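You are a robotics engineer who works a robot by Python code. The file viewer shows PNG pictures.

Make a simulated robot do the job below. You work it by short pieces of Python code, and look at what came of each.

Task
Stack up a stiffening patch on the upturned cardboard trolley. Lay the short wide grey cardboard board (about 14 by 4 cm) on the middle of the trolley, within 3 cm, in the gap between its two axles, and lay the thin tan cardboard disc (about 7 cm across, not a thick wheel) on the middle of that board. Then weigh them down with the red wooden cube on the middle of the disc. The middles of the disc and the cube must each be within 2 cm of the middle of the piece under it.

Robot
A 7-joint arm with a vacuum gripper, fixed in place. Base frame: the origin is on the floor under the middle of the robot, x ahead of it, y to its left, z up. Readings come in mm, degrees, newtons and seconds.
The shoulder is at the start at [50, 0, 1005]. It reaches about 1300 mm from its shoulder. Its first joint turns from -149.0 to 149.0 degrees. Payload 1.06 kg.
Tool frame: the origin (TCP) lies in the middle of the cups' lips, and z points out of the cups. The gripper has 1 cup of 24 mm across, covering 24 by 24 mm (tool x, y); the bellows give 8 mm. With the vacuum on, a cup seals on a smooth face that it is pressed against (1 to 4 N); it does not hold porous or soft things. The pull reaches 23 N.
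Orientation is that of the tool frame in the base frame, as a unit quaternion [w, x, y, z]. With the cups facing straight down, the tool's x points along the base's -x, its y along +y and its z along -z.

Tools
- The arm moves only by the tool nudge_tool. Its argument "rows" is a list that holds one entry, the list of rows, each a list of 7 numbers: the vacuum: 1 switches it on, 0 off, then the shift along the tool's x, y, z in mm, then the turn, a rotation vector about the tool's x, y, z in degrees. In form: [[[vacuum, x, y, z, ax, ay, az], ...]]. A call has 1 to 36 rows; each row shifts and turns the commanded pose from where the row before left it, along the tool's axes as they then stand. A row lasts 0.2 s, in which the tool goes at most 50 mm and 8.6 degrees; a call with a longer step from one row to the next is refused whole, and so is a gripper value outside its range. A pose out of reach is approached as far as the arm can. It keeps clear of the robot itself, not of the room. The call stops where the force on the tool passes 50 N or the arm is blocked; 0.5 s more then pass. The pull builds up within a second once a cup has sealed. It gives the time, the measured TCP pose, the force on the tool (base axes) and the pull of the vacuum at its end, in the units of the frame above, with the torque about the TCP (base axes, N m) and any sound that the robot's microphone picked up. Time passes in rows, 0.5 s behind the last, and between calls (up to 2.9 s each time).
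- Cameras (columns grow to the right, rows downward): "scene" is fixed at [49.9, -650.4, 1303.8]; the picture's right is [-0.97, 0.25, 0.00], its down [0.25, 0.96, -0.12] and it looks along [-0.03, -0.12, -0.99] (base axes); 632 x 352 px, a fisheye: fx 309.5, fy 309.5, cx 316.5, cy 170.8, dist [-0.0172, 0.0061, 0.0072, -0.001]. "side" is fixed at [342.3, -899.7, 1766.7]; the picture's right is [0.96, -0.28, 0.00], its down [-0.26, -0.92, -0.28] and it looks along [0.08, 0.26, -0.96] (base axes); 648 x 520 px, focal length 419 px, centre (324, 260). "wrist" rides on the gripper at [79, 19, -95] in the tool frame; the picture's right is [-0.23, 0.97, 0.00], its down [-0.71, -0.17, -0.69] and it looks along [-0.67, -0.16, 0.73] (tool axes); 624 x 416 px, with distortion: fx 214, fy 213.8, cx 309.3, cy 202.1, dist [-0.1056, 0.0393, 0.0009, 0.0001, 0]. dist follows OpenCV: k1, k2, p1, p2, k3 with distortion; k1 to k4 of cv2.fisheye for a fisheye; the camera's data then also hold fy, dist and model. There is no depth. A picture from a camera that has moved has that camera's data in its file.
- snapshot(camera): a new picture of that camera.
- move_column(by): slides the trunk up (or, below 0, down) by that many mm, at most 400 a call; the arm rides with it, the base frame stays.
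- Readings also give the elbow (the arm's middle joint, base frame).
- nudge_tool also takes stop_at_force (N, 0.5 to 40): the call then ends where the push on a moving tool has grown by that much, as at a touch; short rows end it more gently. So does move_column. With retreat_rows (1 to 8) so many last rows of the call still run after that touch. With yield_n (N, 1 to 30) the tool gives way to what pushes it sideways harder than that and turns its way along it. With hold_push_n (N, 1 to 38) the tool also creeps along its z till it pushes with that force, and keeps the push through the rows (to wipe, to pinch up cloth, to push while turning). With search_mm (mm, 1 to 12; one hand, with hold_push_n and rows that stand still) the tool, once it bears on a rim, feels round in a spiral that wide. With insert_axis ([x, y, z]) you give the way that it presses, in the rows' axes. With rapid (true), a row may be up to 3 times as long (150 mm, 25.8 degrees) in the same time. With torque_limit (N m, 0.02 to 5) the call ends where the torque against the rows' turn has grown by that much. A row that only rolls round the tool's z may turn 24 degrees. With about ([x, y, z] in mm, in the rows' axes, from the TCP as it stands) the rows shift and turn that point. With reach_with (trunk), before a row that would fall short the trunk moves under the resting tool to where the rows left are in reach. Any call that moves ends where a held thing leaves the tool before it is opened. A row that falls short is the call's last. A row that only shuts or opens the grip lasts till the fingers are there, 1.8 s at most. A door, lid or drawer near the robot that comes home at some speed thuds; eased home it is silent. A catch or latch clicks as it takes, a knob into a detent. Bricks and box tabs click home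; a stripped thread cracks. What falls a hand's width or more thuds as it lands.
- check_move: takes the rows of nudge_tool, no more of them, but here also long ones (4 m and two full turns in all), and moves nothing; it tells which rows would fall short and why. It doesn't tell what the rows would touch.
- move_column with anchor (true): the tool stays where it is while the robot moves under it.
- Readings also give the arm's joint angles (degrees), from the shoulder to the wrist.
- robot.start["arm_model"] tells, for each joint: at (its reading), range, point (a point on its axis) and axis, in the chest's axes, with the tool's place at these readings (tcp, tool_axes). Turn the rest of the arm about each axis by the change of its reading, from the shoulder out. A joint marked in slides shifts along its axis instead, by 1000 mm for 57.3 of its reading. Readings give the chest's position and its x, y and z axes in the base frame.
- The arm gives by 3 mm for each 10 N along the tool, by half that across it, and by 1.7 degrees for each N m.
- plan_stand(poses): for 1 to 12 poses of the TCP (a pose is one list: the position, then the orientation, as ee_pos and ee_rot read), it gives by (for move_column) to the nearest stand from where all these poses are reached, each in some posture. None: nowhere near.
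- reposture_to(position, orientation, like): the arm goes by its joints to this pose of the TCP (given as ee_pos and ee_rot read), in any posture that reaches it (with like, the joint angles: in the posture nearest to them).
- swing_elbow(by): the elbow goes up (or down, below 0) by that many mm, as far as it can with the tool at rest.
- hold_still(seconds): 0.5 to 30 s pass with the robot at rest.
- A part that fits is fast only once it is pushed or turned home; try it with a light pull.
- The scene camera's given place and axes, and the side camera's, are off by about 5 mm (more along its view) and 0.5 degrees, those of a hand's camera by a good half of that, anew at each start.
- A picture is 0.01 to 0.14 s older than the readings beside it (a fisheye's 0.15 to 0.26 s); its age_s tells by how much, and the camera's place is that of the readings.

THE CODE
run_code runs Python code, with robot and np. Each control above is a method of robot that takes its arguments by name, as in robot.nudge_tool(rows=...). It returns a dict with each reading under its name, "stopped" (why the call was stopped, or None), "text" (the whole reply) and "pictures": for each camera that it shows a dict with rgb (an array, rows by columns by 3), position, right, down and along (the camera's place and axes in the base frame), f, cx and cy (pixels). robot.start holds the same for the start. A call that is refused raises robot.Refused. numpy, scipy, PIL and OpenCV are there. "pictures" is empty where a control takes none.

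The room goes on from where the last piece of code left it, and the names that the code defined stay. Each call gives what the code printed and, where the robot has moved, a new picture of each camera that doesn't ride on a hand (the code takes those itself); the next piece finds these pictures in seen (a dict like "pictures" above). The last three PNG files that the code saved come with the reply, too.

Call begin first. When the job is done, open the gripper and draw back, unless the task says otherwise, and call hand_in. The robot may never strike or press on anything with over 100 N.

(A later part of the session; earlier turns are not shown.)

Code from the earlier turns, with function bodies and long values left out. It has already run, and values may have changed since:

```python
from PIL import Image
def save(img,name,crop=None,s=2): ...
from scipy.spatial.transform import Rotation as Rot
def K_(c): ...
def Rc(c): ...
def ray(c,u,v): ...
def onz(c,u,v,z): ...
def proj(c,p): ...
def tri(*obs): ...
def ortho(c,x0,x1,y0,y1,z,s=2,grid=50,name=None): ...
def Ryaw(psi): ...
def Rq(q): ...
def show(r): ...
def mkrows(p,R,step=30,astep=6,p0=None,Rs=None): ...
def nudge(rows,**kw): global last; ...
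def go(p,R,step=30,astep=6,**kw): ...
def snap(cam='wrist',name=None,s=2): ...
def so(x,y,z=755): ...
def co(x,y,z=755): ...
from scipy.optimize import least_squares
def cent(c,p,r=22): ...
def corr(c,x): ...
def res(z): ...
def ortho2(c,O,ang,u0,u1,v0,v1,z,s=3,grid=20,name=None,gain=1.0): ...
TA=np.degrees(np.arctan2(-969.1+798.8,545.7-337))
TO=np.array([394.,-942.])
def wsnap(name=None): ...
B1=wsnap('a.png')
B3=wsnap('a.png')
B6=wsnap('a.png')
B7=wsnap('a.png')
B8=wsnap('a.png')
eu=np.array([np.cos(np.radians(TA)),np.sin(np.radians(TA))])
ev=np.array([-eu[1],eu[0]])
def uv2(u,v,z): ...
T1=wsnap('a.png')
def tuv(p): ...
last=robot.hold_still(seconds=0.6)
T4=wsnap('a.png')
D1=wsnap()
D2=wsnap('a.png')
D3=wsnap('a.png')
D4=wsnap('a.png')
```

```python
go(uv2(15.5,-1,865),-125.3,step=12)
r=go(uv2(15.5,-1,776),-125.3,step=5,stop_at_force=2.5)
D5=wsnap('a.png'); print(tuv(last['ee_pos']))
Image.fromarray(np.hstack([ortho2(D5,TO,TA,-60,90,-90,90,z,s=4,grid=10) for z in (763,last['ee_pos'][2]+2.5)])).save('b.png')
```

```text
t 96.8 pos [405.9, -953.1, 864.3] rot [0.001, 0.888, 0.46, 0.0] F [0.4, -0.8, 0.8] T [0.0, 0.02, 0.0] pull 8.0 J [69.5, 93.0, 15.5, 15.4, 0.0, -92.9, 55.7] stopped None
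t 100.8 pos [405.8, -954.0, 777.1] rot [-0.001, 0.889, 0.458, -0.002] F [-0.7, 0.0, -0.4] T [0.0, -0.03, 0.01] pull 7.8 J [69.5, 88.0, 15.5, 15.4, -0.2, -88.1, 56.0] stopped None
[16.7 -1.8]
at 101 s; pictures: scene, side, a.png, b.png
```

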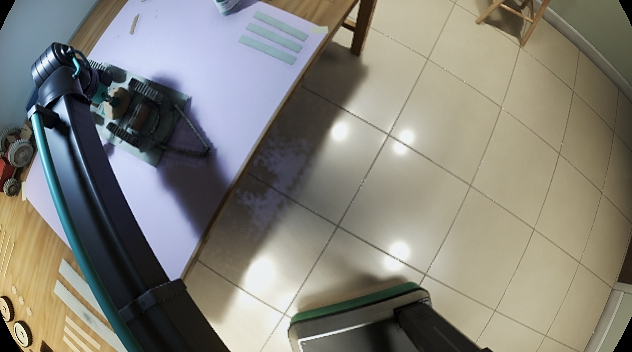

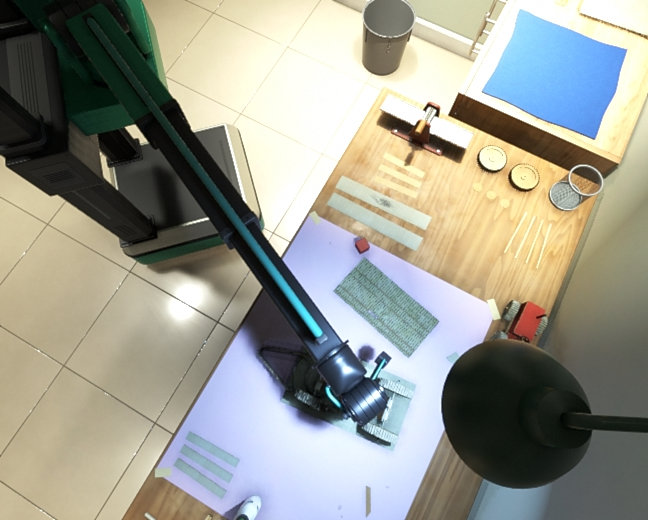

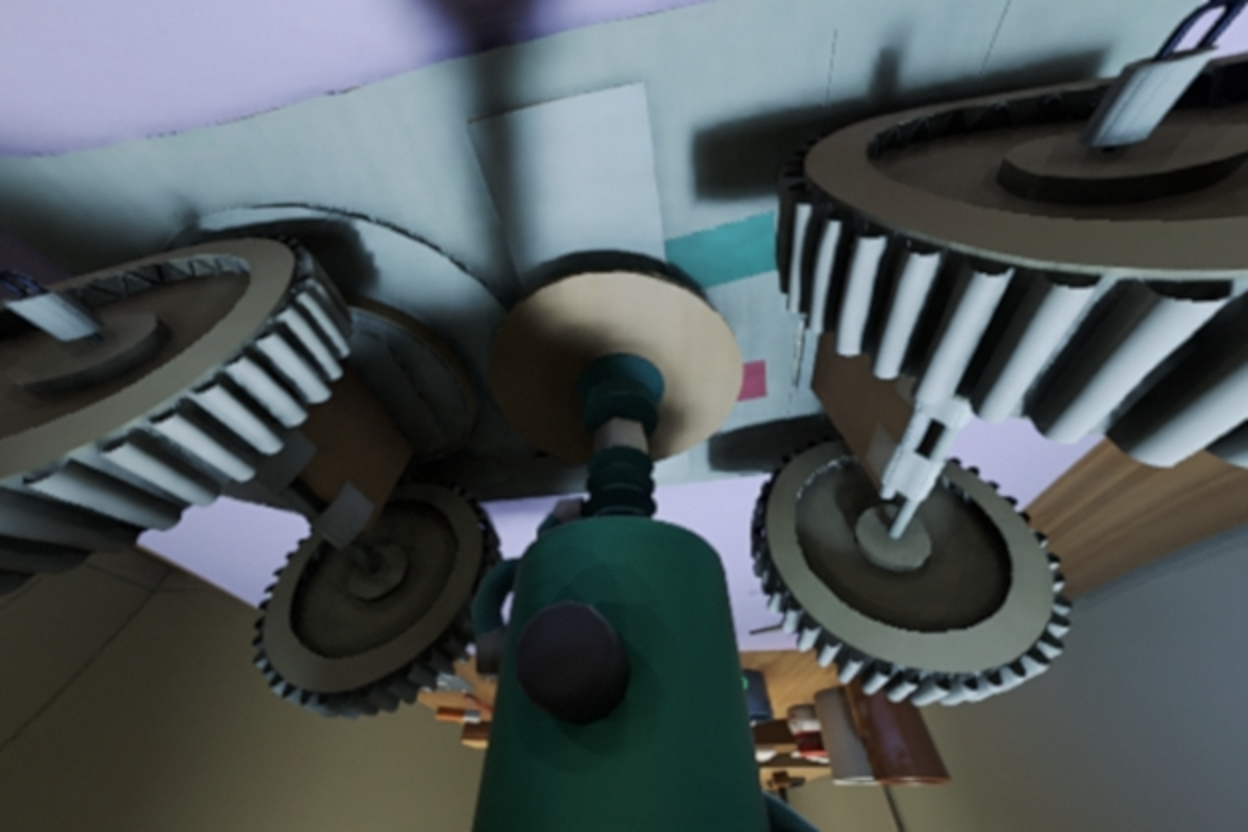

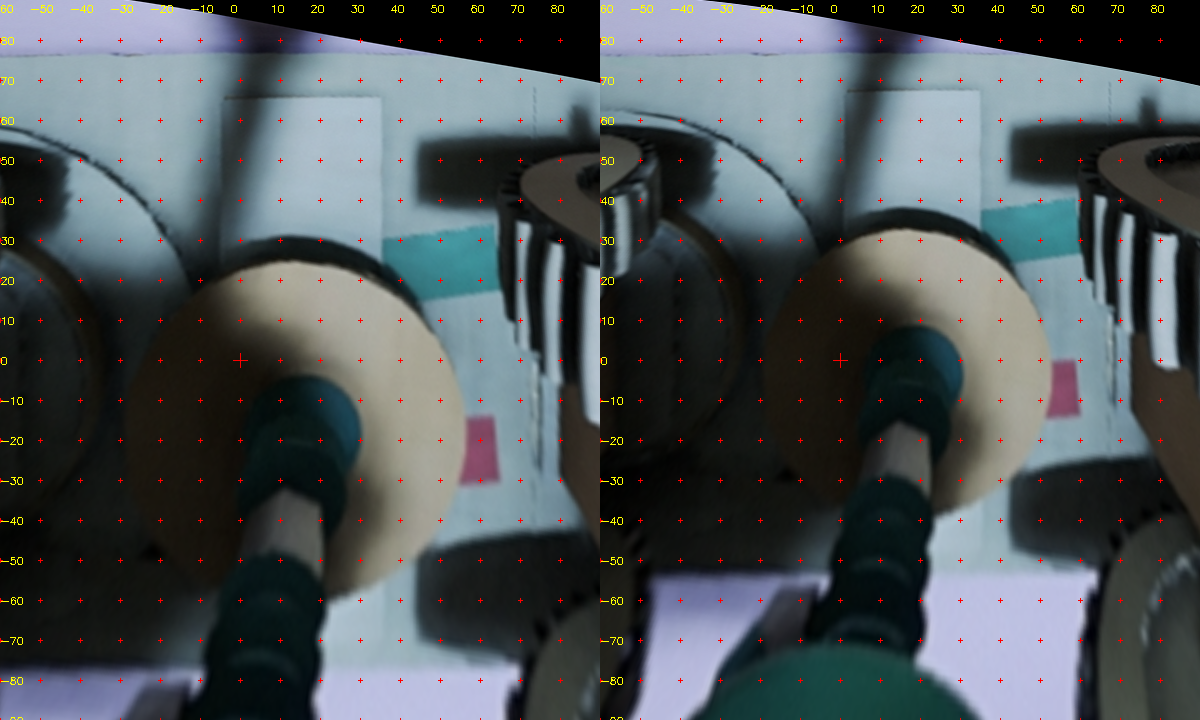

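```python
go(uv2(15.3,-0.5,757),-125.3,step=1.0,stop_at_force=2.2)
last=robot.hold_still(seconds=0.8); show(last)
D6=wsnap('a.png'); print(tuv(last['ee_pos']))
ortho2(D6,TO,TA,-60,90,-90,90,765,s=4,grid=10,name='b.png');
```

```text
t 104.2 pos [405.4, -952.0, 765.4] rot [-0.001, 0.889, 0.458, -0.002] F [-0.1, -0.5, 0.8] T [0.02, 0.01, -0.01] pull 7.6 J [69.5, 87.3, 15.5, 15.3, -0.2, -87.5, 56.0] stopped stopped in row 15: the force on the tool changed by as much as was asked; the commanded pose now lies on the row's line, as far along as the tool got
t 105.0 pos [405.4, -952.0, 765.4] rot [-0.001, 0.889, 0.458, -0.002] F [0.1, -0.7, 0.9] T [0.01, 0.04, -0.02] pull 8.1 J [69.5, 87.3, 15.5, 15.3, -0.2, -87.5, 56.0] stopped None
[15.2 -0.5]
at 105 s; pictures: scene, side, a.png, b.png
```

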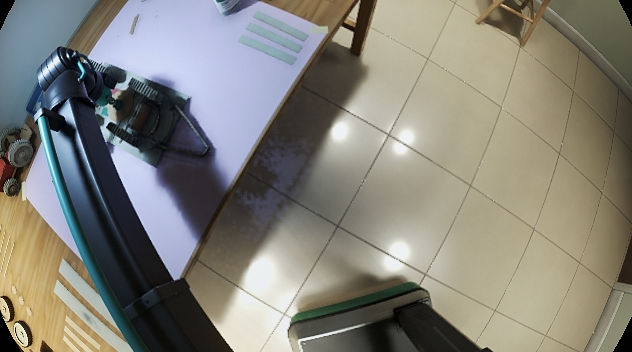

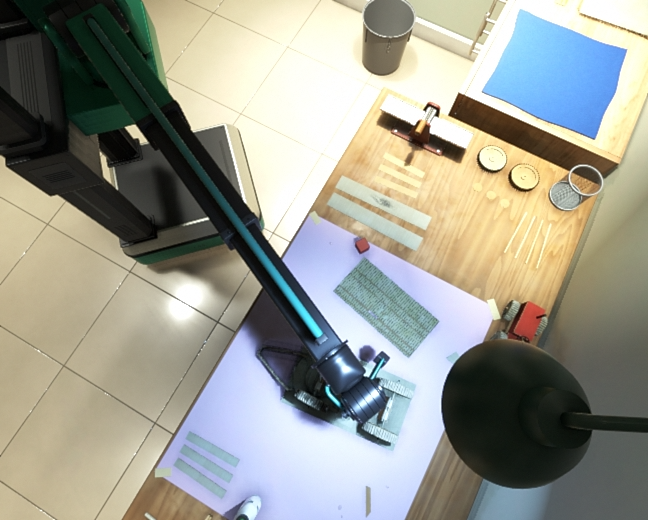

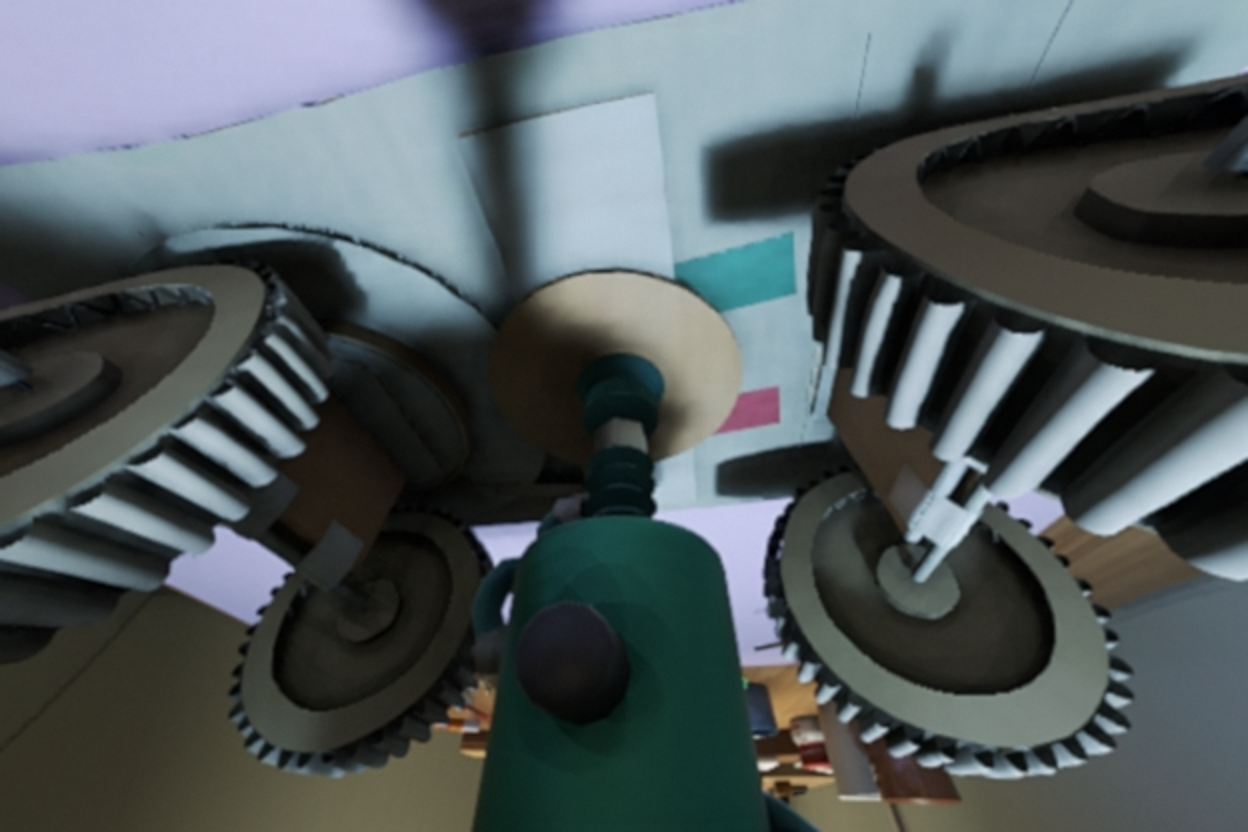

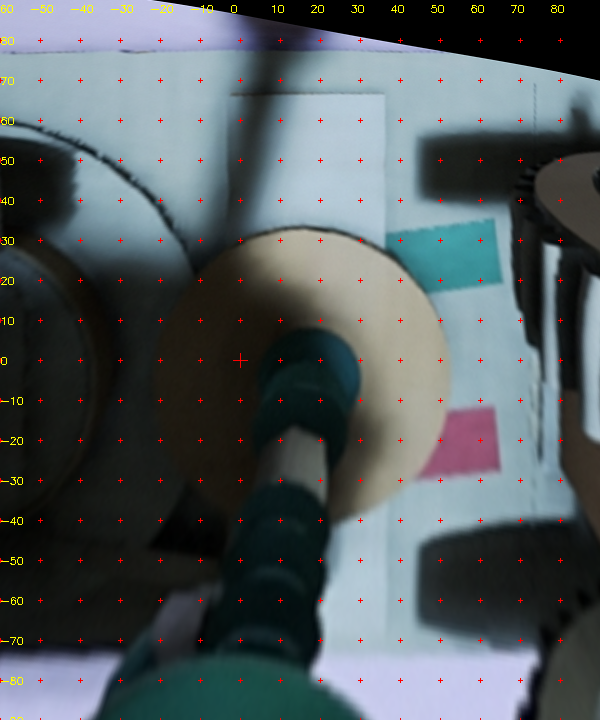

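```python
nudge([[1,0,0,0.4,0,0,0]]*2+[[1,0,0,0,0,0,0]]*4)
D7=wsnap()
VAC=0
nudge([[0,0,0,0,0,0,0]]*6)
if last['pull']<1:
    nudge([[0,0,0,-2,0,0,0]]*6)
    D8=wsnap()
    go(uv2(15.5,0,820),-125.3,step=10)
    D9=wsnap()
    def gam(im,g=0.6): return (255*(im/255.)**g).astype(np.uint8)
    save(gam(D7['rgb']),'a.png',(200,100,420,260),5)
    save(gam(D8['rgb']),'b.png',(200,90,420,250),5)
    save(gam(D9['rgb']),'c.png',(200,70,420,230),5)
```

```text
t 106.3 pos [405.3, -952.0, 765.4] rot [-0.001, 0.889, 0.458, -0.002] F [0.6, 0.1, 1.0] T [0.04, 0.01, -0.03] pull 7.8 J [69.5, 87.3, 15.5, 15.3, -0.2, -87.5, 56.0] stopped None
t 108.0 pos [405.4, -952.0, 765.4] rot [-0.001, 0.889, 0.458, -0.002] F [-0.2, -0.7, 0.7] T [-0.03, -0.02, 0.01] pull 0.1 J [69.5, 87.3, 15.5, 15.3, -0.2, -87.5, 56.0] stopped None
t 109.6 pos [404.7, -952.4, 775.9] rot [-0.001, 0.889, 0.458, -0.002] F [-0.4, -0.2, -0.4] T [0.01, 0.0, 0.03] pull 0.0 J [69.5, 88.0, 15.4, 15.3, -0.2, -88.1, 56.0] stopped None
t 111.0 pos [406.4, -950.8, 819.0] rot [0.002, 0.887, 0.462, 0.001] F [-0.3, -0.7, 0.1] T [-0.01, 0.03, -0.05] pull 0.1 J [69.5, 90.5, 15.4, 15.3, 0.2, -90.3, 55.5] stopped None
at 111 s; pictures: scene, side, a.png, b.png, c.png
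```

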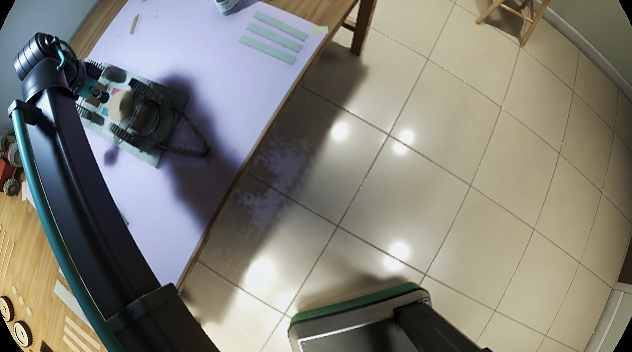

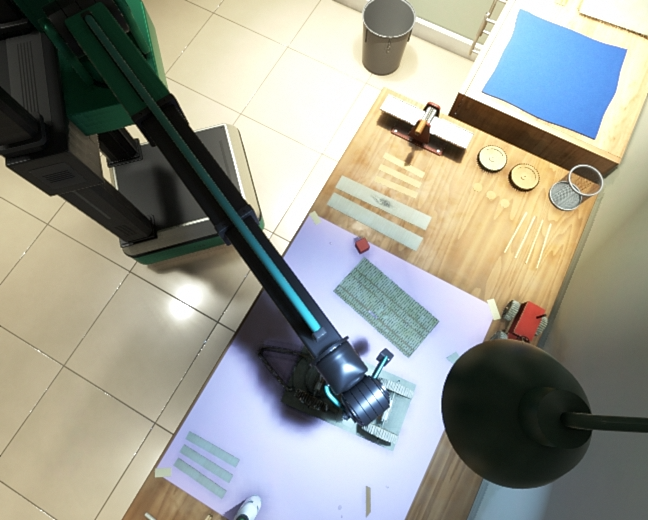

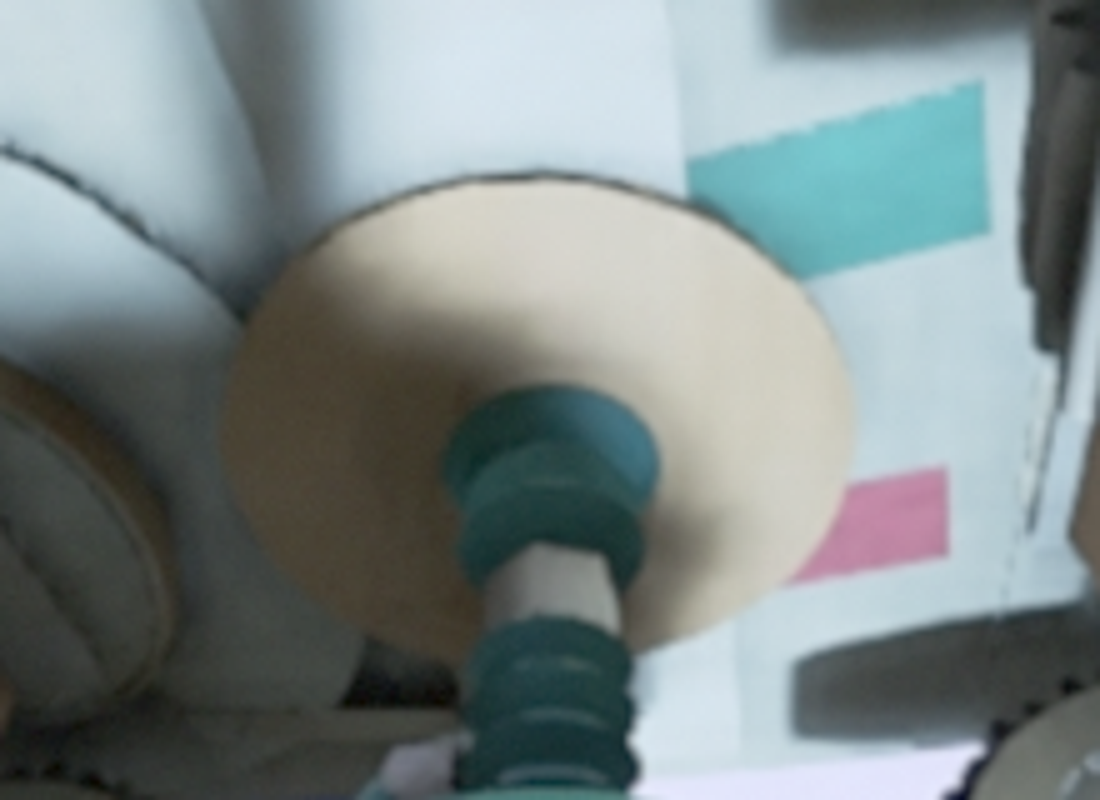

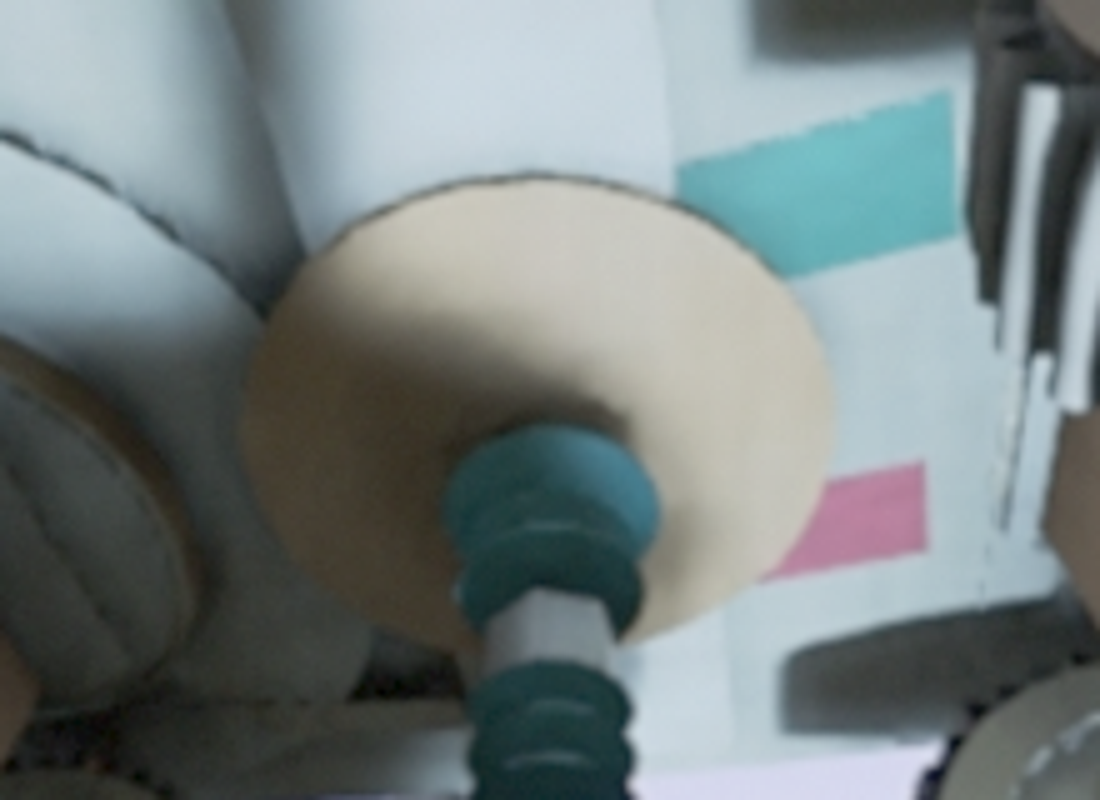

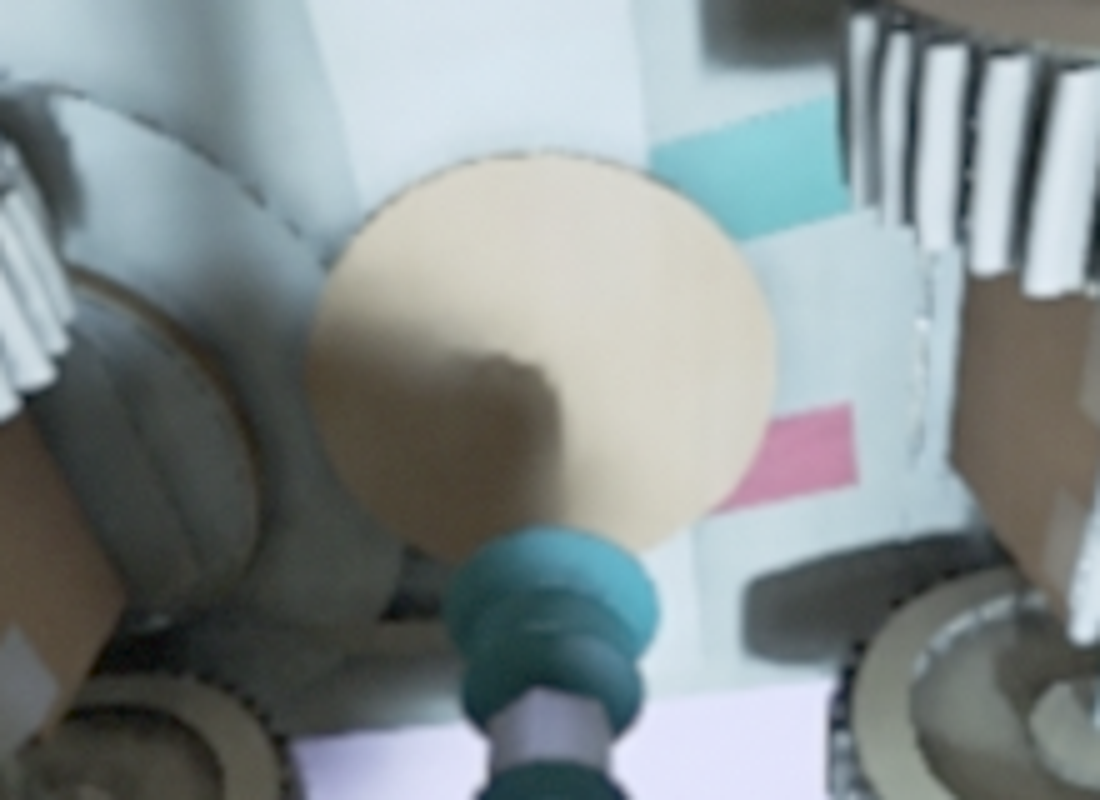

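```python
go(uv2(15.5,0,905),-125.3,step=18)
D10=wsnap()
go([535,-605,905],-125.3,step=35)
K1=wsnap()
go([524,-617,825],-125.3,step=20)
nudge([[0,0,0,0,0,0,0]]*2)
K2=wsnap('a.png')
Image.fromarray(np.hstack([ortho2(t,[524,-617],0,-50,50,-50,50,778,s=6,grid=10) for t in (K1,K2)])).save('b.png')
ortho2(D10,TO,TA,-100,120,-100,100,765,s=4,name='c.png');
```

```text
t 112.4 pos [406.6, -954.0, 907.3] rot [-0.005, 0.889, 0.457, 0.002] F [0.2, 1.0, 0.5] T [-0.03, -0.02, 0.02] pull 0.0 J [69.5, 95.3, 15.6, 15.5, 0.1, -95.8, 56.0] stopped None
t 115.0 pos [532.3, -604.3, 902.5] rot [0.004, 0.887, 0.461, -0.001] F [0.2, -0.3, 0.7] T [-0.02, -0.02, 0.0] pull 0.1 J [51.3, 96.7, 8.6, 8.5, -0.2, -96.3, 73.8] stopped None
t 116.3 pos [524.2, -615.5, 824.6] rot [-0.001, 0.889, 0.458, 0.002] F [-0.5, -0.7, 0.3] T [0.01, 0.01, -0.01] pull 0.1 J [52.4, 90.9, 8.6, 8.5, 0.3, -90.9, 73.1] stopped None
t 116.9 pos [524.4, -615.8, 824.3] rot [-0.001, 0.889, 0.458, 0.002] F [-0.6, 0.6, 0.6] T [0.0, -0.02, -0.01] pull 0.0 J [52.4, 90.9, 8.6, 8.5, 0.3, -90.9, 73.1] stopped None
at 117 s; pictures: scene, side, a.png, b.png, c.png
```

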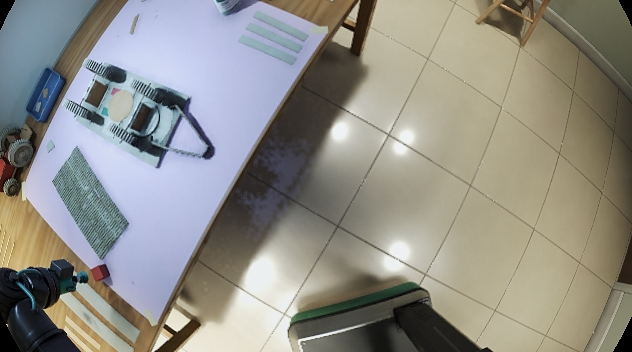

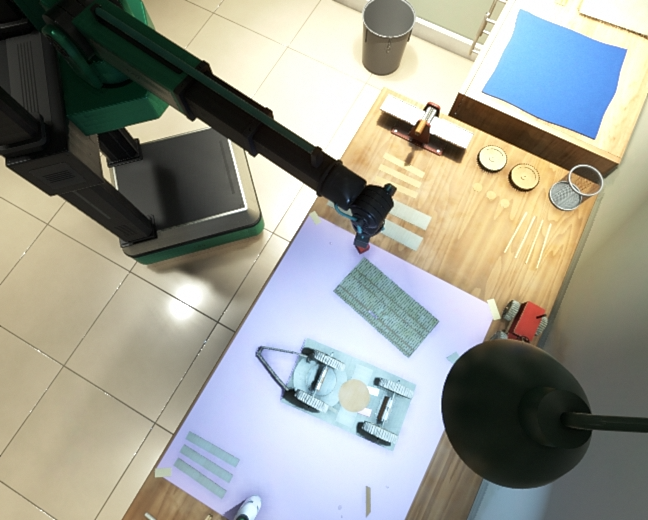

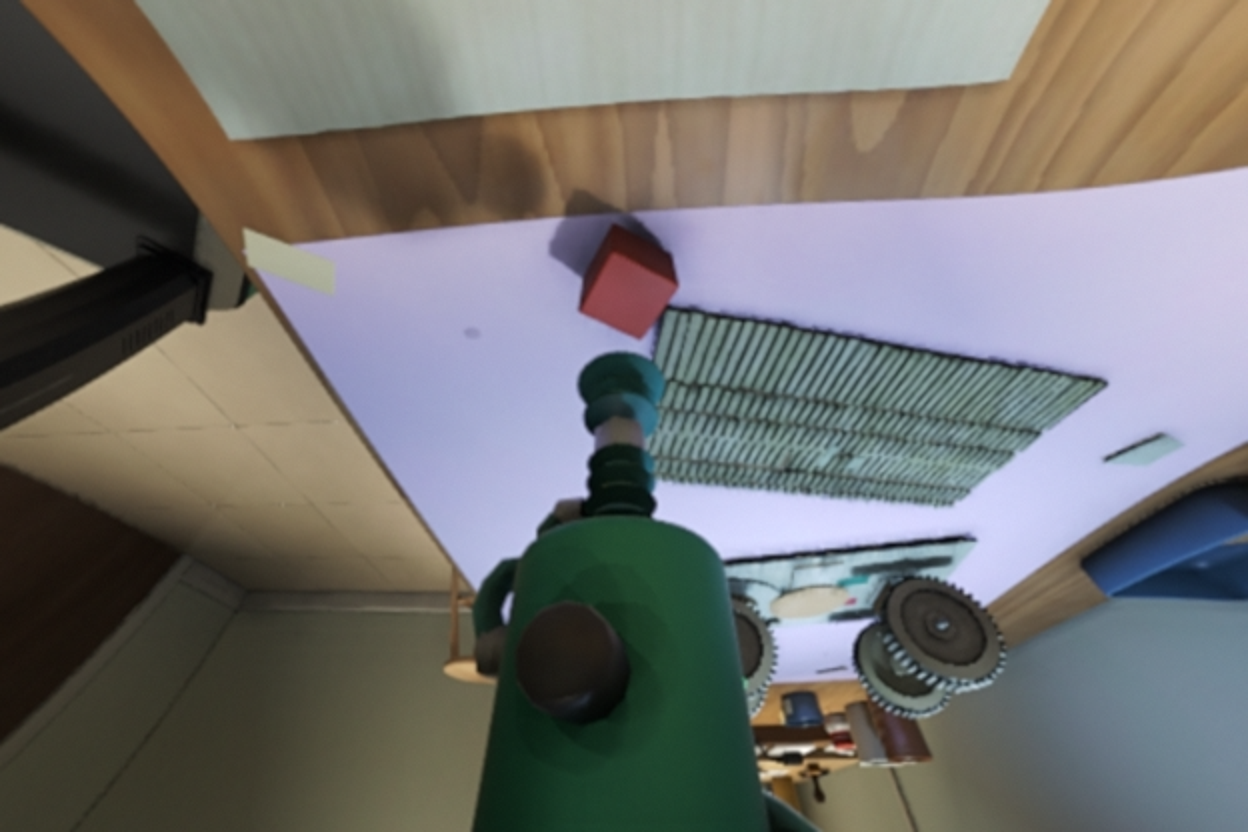

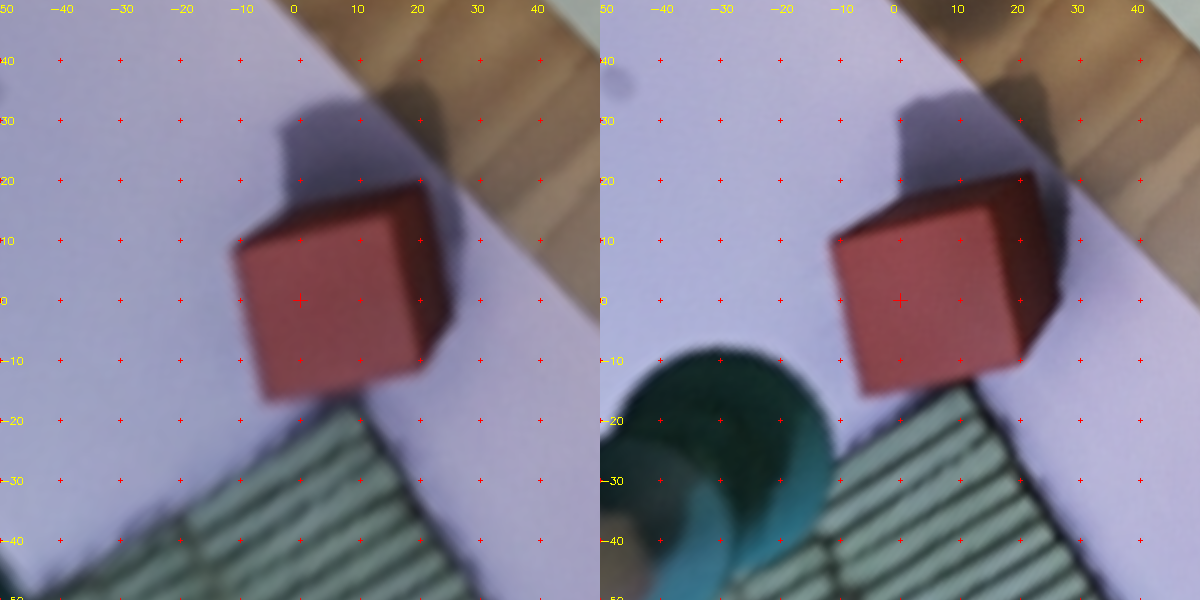

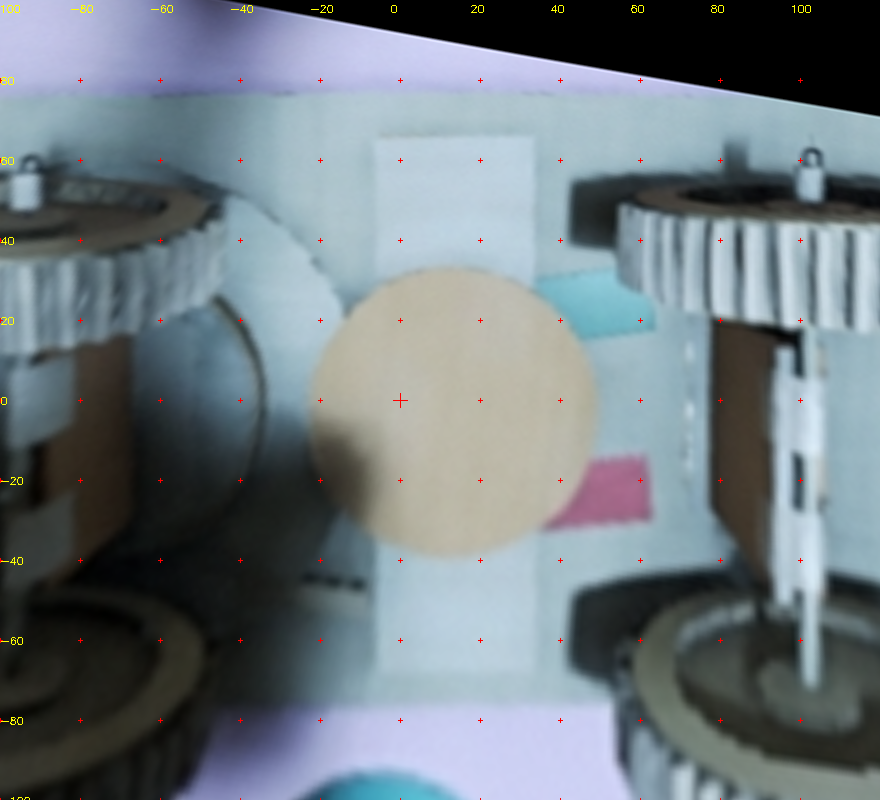

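```python
for c in (B1,B3,B6,B8,T1,T4,D2,D3,D6,K1,K2):
    print((c['tR'].T@(c['position']-c['tp'])).round(1), np.degrees(Rot.from_matrix((K2['tR'].T@Rc(K2)).T@c['tR'].T@Rc(c)).as_rotvec()).round(2))
go([528.3,-617.3,792],-125.3,step=8)
nudge([[0,0,0,0,0,0,0]]*2)
K3=wsnap('a.png')
Image.fromarray(np.hstack([ortho2(K3,[528.3,-617.3],0,-40,40,-40,40,z,s=8,grid=5) for z in (777,K3['tp'][2])])).save('b.png')
```

```text
[ 77.1  22.7 -93.4] [-0.15 -0.13 -0.12]
[ 77.6  21.7 -93. ] [-0.09 -0.27  0.06]
[ 76.9  21.8 -92.9] [-0.07 -0.   -0.  ]
[ 78.6  21.  -93.2] [-0.1  -0.15  0.02]
[ 78.1  22.8 -93.9] [-0.07  0.07 -0.05]
[ 78.3  21.6 -94.6] [-0.12  0.03 -0.1 ]
[ 79.3  21.7 -91.5] [-0.04 -0.06  0.01]
[ 76.6  23.2 -92.1] [-0.12 -0.01 -0.07]
[ 77.3  22.4 -93.6] [-0.13 -0.09  0.08]
[ 79.1  22.4 -91.8] [-0.04 -0.04  0.  ]
[ 78.9  21.1 -92.8] [ 0. -0.  0.]
t 118.3 pos [526.7, -618.5, 792.6] rot [-0.001, 0.888, 0.46, -0.001] F [-0.5, 0.6, 0.0] T [-0.03, -0.02, -0.02] pull 0.1 J [52.2, 88.5, 8.7, 8.6, -0.1, -88.6, 73.0] stopped None
t 118.8 pos [526.7, -618.5, 792.7] rot [-0.001, 0.888, 0.46, -0.001] F [-0.3, -0.3, -0.5] T [-0.01, -0.04, 0.02] pull 0.0 J [52.2, 88.6, 8.7, 8.6, -0.1, -88.6, 73.0] stopped None
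at 119 s; pictures: scene, side, a.png, b.png
```

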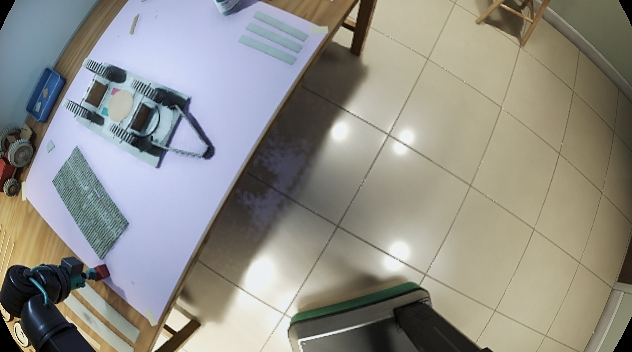

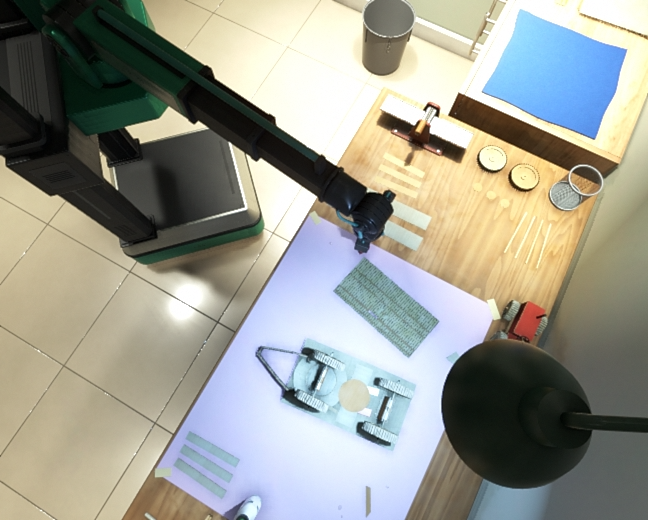

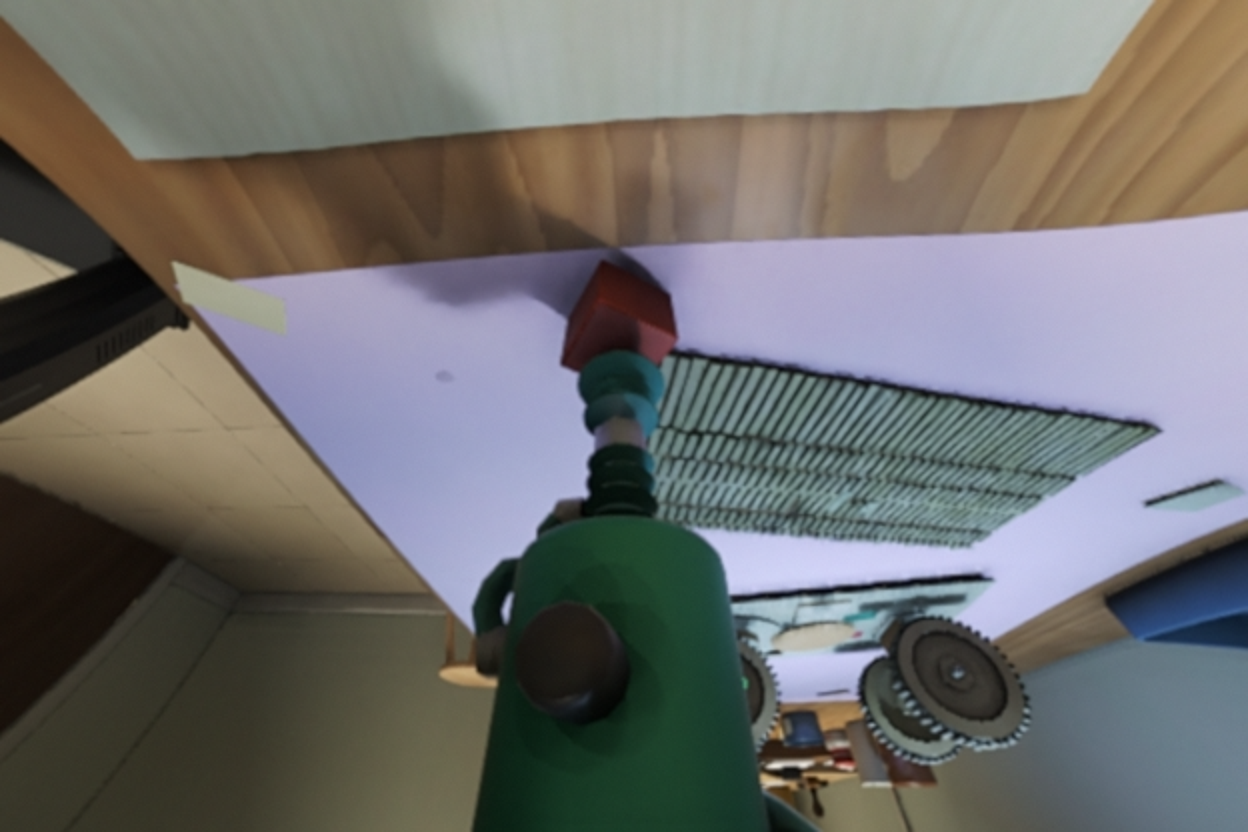

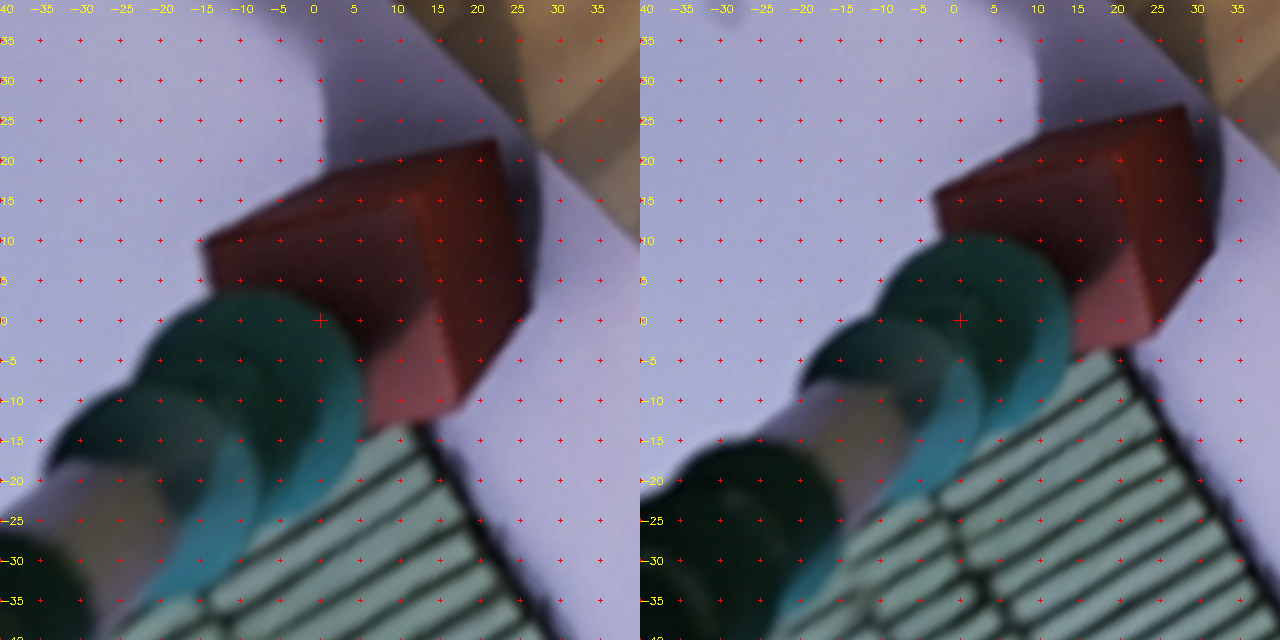

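```python
nudge([[0,0,0,1.5,0,0,0]]*15,stop_at_force=3)
K4=wsnap()
VAC=1
nudge([[1,0,0,0,0,0,0]]*6)
if last['pull']>5:
    nudge([[1,0,0,-3,0,0,0]]*4+[[1,0,0,-6,0,0,0]]*3)
K5=wsnap('a.png')
save(K4['rgb'],'b.png',(250,130,370,240),7)
```

```text
t 122.2 pos [527.7, -618.9, 776.2] rot [-0.001, 0.888, 0.46, -0.001] F [0.6, -0.3, 2.3] T [-0.02, 0.0, -0.04] pull 0.1 J [52.2, 87.3, 8.7, 8.6, -0.1, -87.4, 73.0] stopped stopped in row 14: the force on the tool changed by as much as was asked; the commanded pose now lies on the row's line, as far along as the tool got
t 124.0 pos [527.7, -618.9, 776.6] rot [-0.001, 0.888, 0.46, -0.001] F [0.7, -0.3, 2.2] T [0.0, 0.03, 0.02] pull 23.3 J [52.2, 87.3, 8.7, 8.6, -0.1, -87.4, 73.0] stopped None
t 125.6 pos [527.0, -616.8, 804.4] rot [0.0, 0.888, 0.46, -0.001] F [0.8, 0.1, 0.3] T [0.0, 0.0, 0.02] pull 22.8 J [52.3, 89.4, 8.7, 8.6, -0.1, -89.5, 73.0] stopped None
at 126 s; pictures: scene, side, a.png, b.png
```

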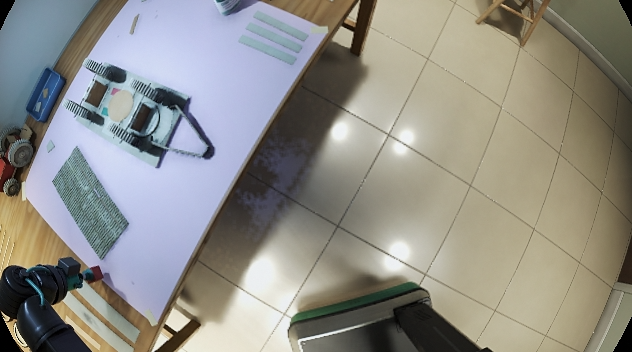

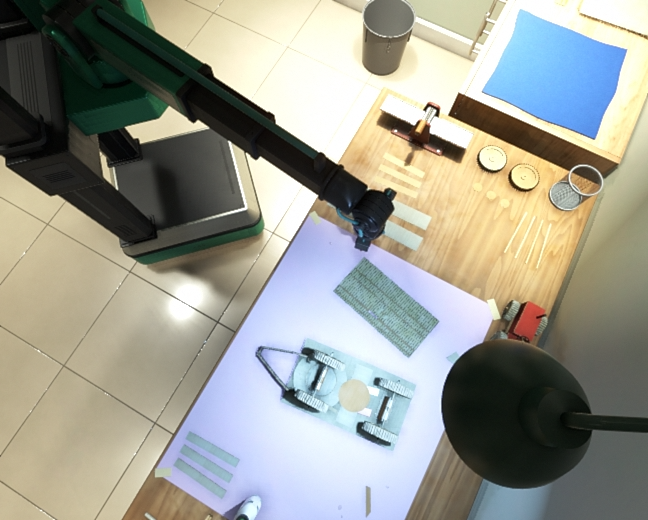

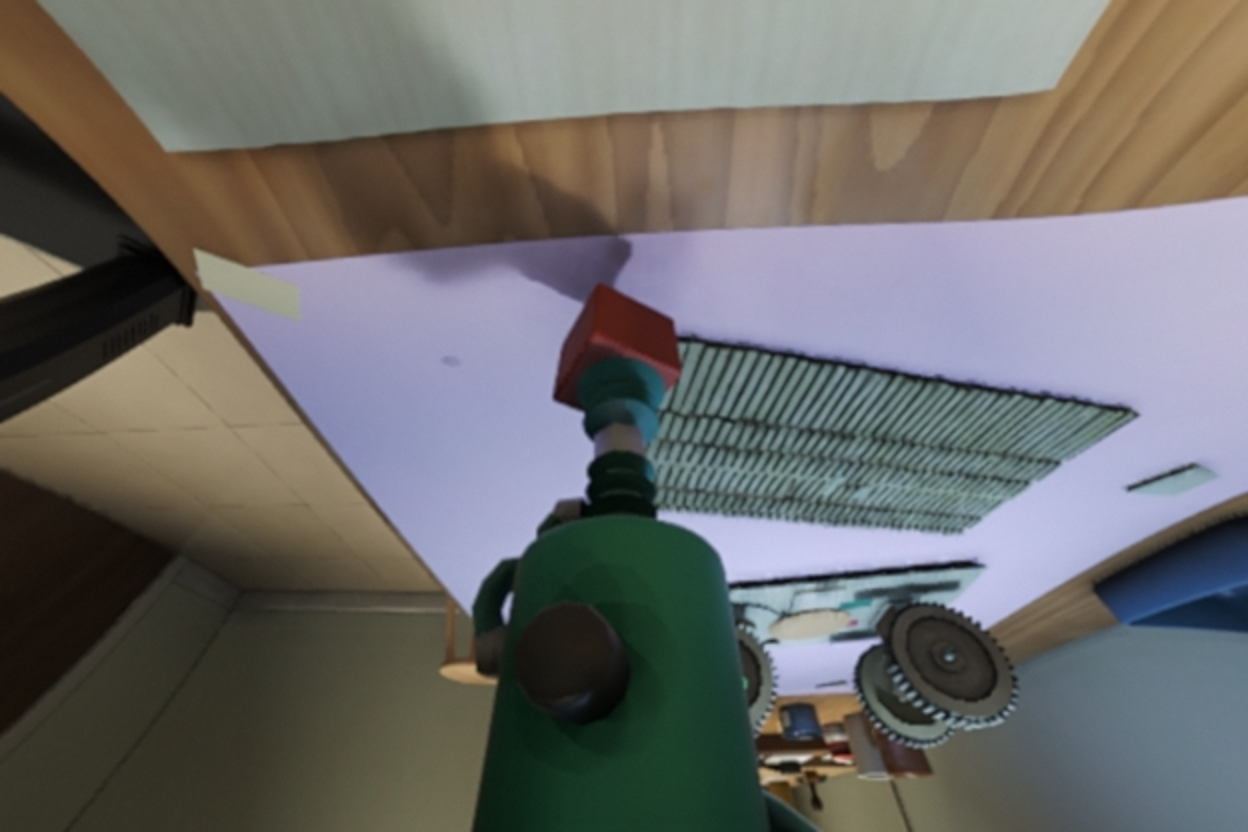

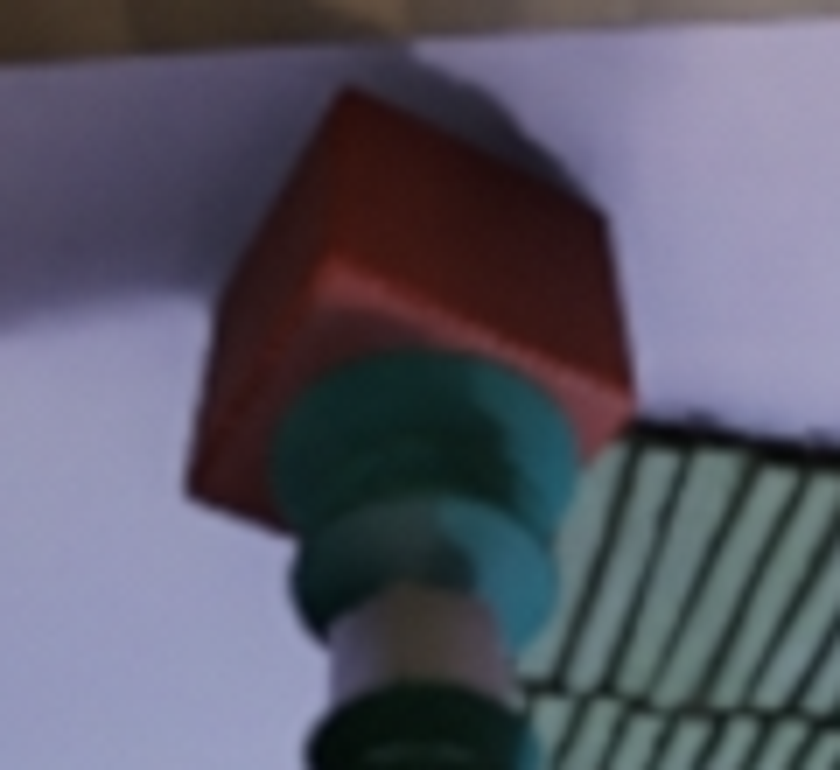

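```python
from scipy.ndimage import map_coordinates, gaussian_filter1d
def circ(par,ang,rad=None):
    u,v,z,su,sv=par[:5]; r=par[5] if rad is None else rad
    du=r*np.cos(ang);dv=r*np.sin(ang)
    return np.c_[TO+np.outer(u+du,eu)+np.outer(v+dv,ev),z+su*du+sv*dv]
def edges(c,u,v,z,skip):
    im=c['rgb'].astype(float); f=(im[...,0]-im[...,2])/(im.sum(2)+20)
    lum=im.sum(2)
    out=[]
    for a in np.radians(np.arange(0,360,5)):
        if skip[0]<np.degrees(a)<skip[1]: continue
        rs=np.arange(31,42,0.1)
        P_=np.c_[TO+np.outer(u+rs*np.cos(a),eu)+np.outer(v+rs*np.sin(a),ev),np.full(len(rs),z)]
        q=proj(c,P_); pr=map_coordinates(im[...,0]-im[...,2],[q[:,1],q[:,0]],order=3)
        g=gaussian_filter1d(pr,4,order=1); k=np.argmin(g[8:-8])+8
        out.append(q[k])
    return np.array(out)
def fit(c,q,z0):
    rr=[ray(c,*x) for x in q]; o=rr[0][0]; d=np.array([x[1] for x in rr])
    def f(p):
        u,v,z,su,sv=p; n=np.r_[-su*eu-sv*ev,1]; C=np.r_[TO+u*eu+v*ev,z]
        X=o+d*(((C-o)@n)/(d@n))[:,None]
        return np.r_[(np.linalg.norm(X-C,axis=1)-35.8)/0.2,sv/0.005]
    s=least_squares(f,[15,-2,z0,0,0],loss='soft_l1'); 
    return s.x[:3].round(1),np.degrees(s.x[3:]).round(1),np.median(np.abs(s.fun))*0.2
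for nm,c,u,v,z,sk in [('held hi',D4,13,-2,907,(235,290)),('held',D5,17,-3,779.6,(235,290)),('touch',D7,16,-2,767.5,(235,290)),('free',D8,15,-2,767.5,(230,295)),('free',D9,15,-2,767.5,(240,310)),('free hi',D10,13.3,-2,767.5,(0,0))]:
    q=edges(c,u,v,z,sk); print(nm,fit(c,q,z))
save(B7['rgb'],'a.png',(0,0,100,60),10)
save(gam(T4['rgb']),'b.png',(100,30,340,230),5)
```

```text
held hi (array([ 13.3,  -2.5, 906.6]), array([ 0.2, -0.9]), np.float64(0.16300154095250718))
held (array([ 18.1,  -0.8, 780.4]), array([-3. , -4.3]), np.float64(0.7036428105430232))
touch (array([ 16.3,  -1.3, 768.4]), array([-1.3, -1.3]), np.float64(0.2573928163922119))
free (array([ 14.8,  -1.1, 767.7]), array([-1.7, -1.7]), np.float64(0.18630814447571709))
free (array([ 15.4,  -0.6, 767.6]), array([ 0.6, -2.4]), np.float64(0.1733378674148902))
free hi (array([ 13.4,  -2.2, 767.3]), array([-2.2, -0.7]), np.float64(0.17788222004388388))
at 126 s; pictures: a.png, b.png
```

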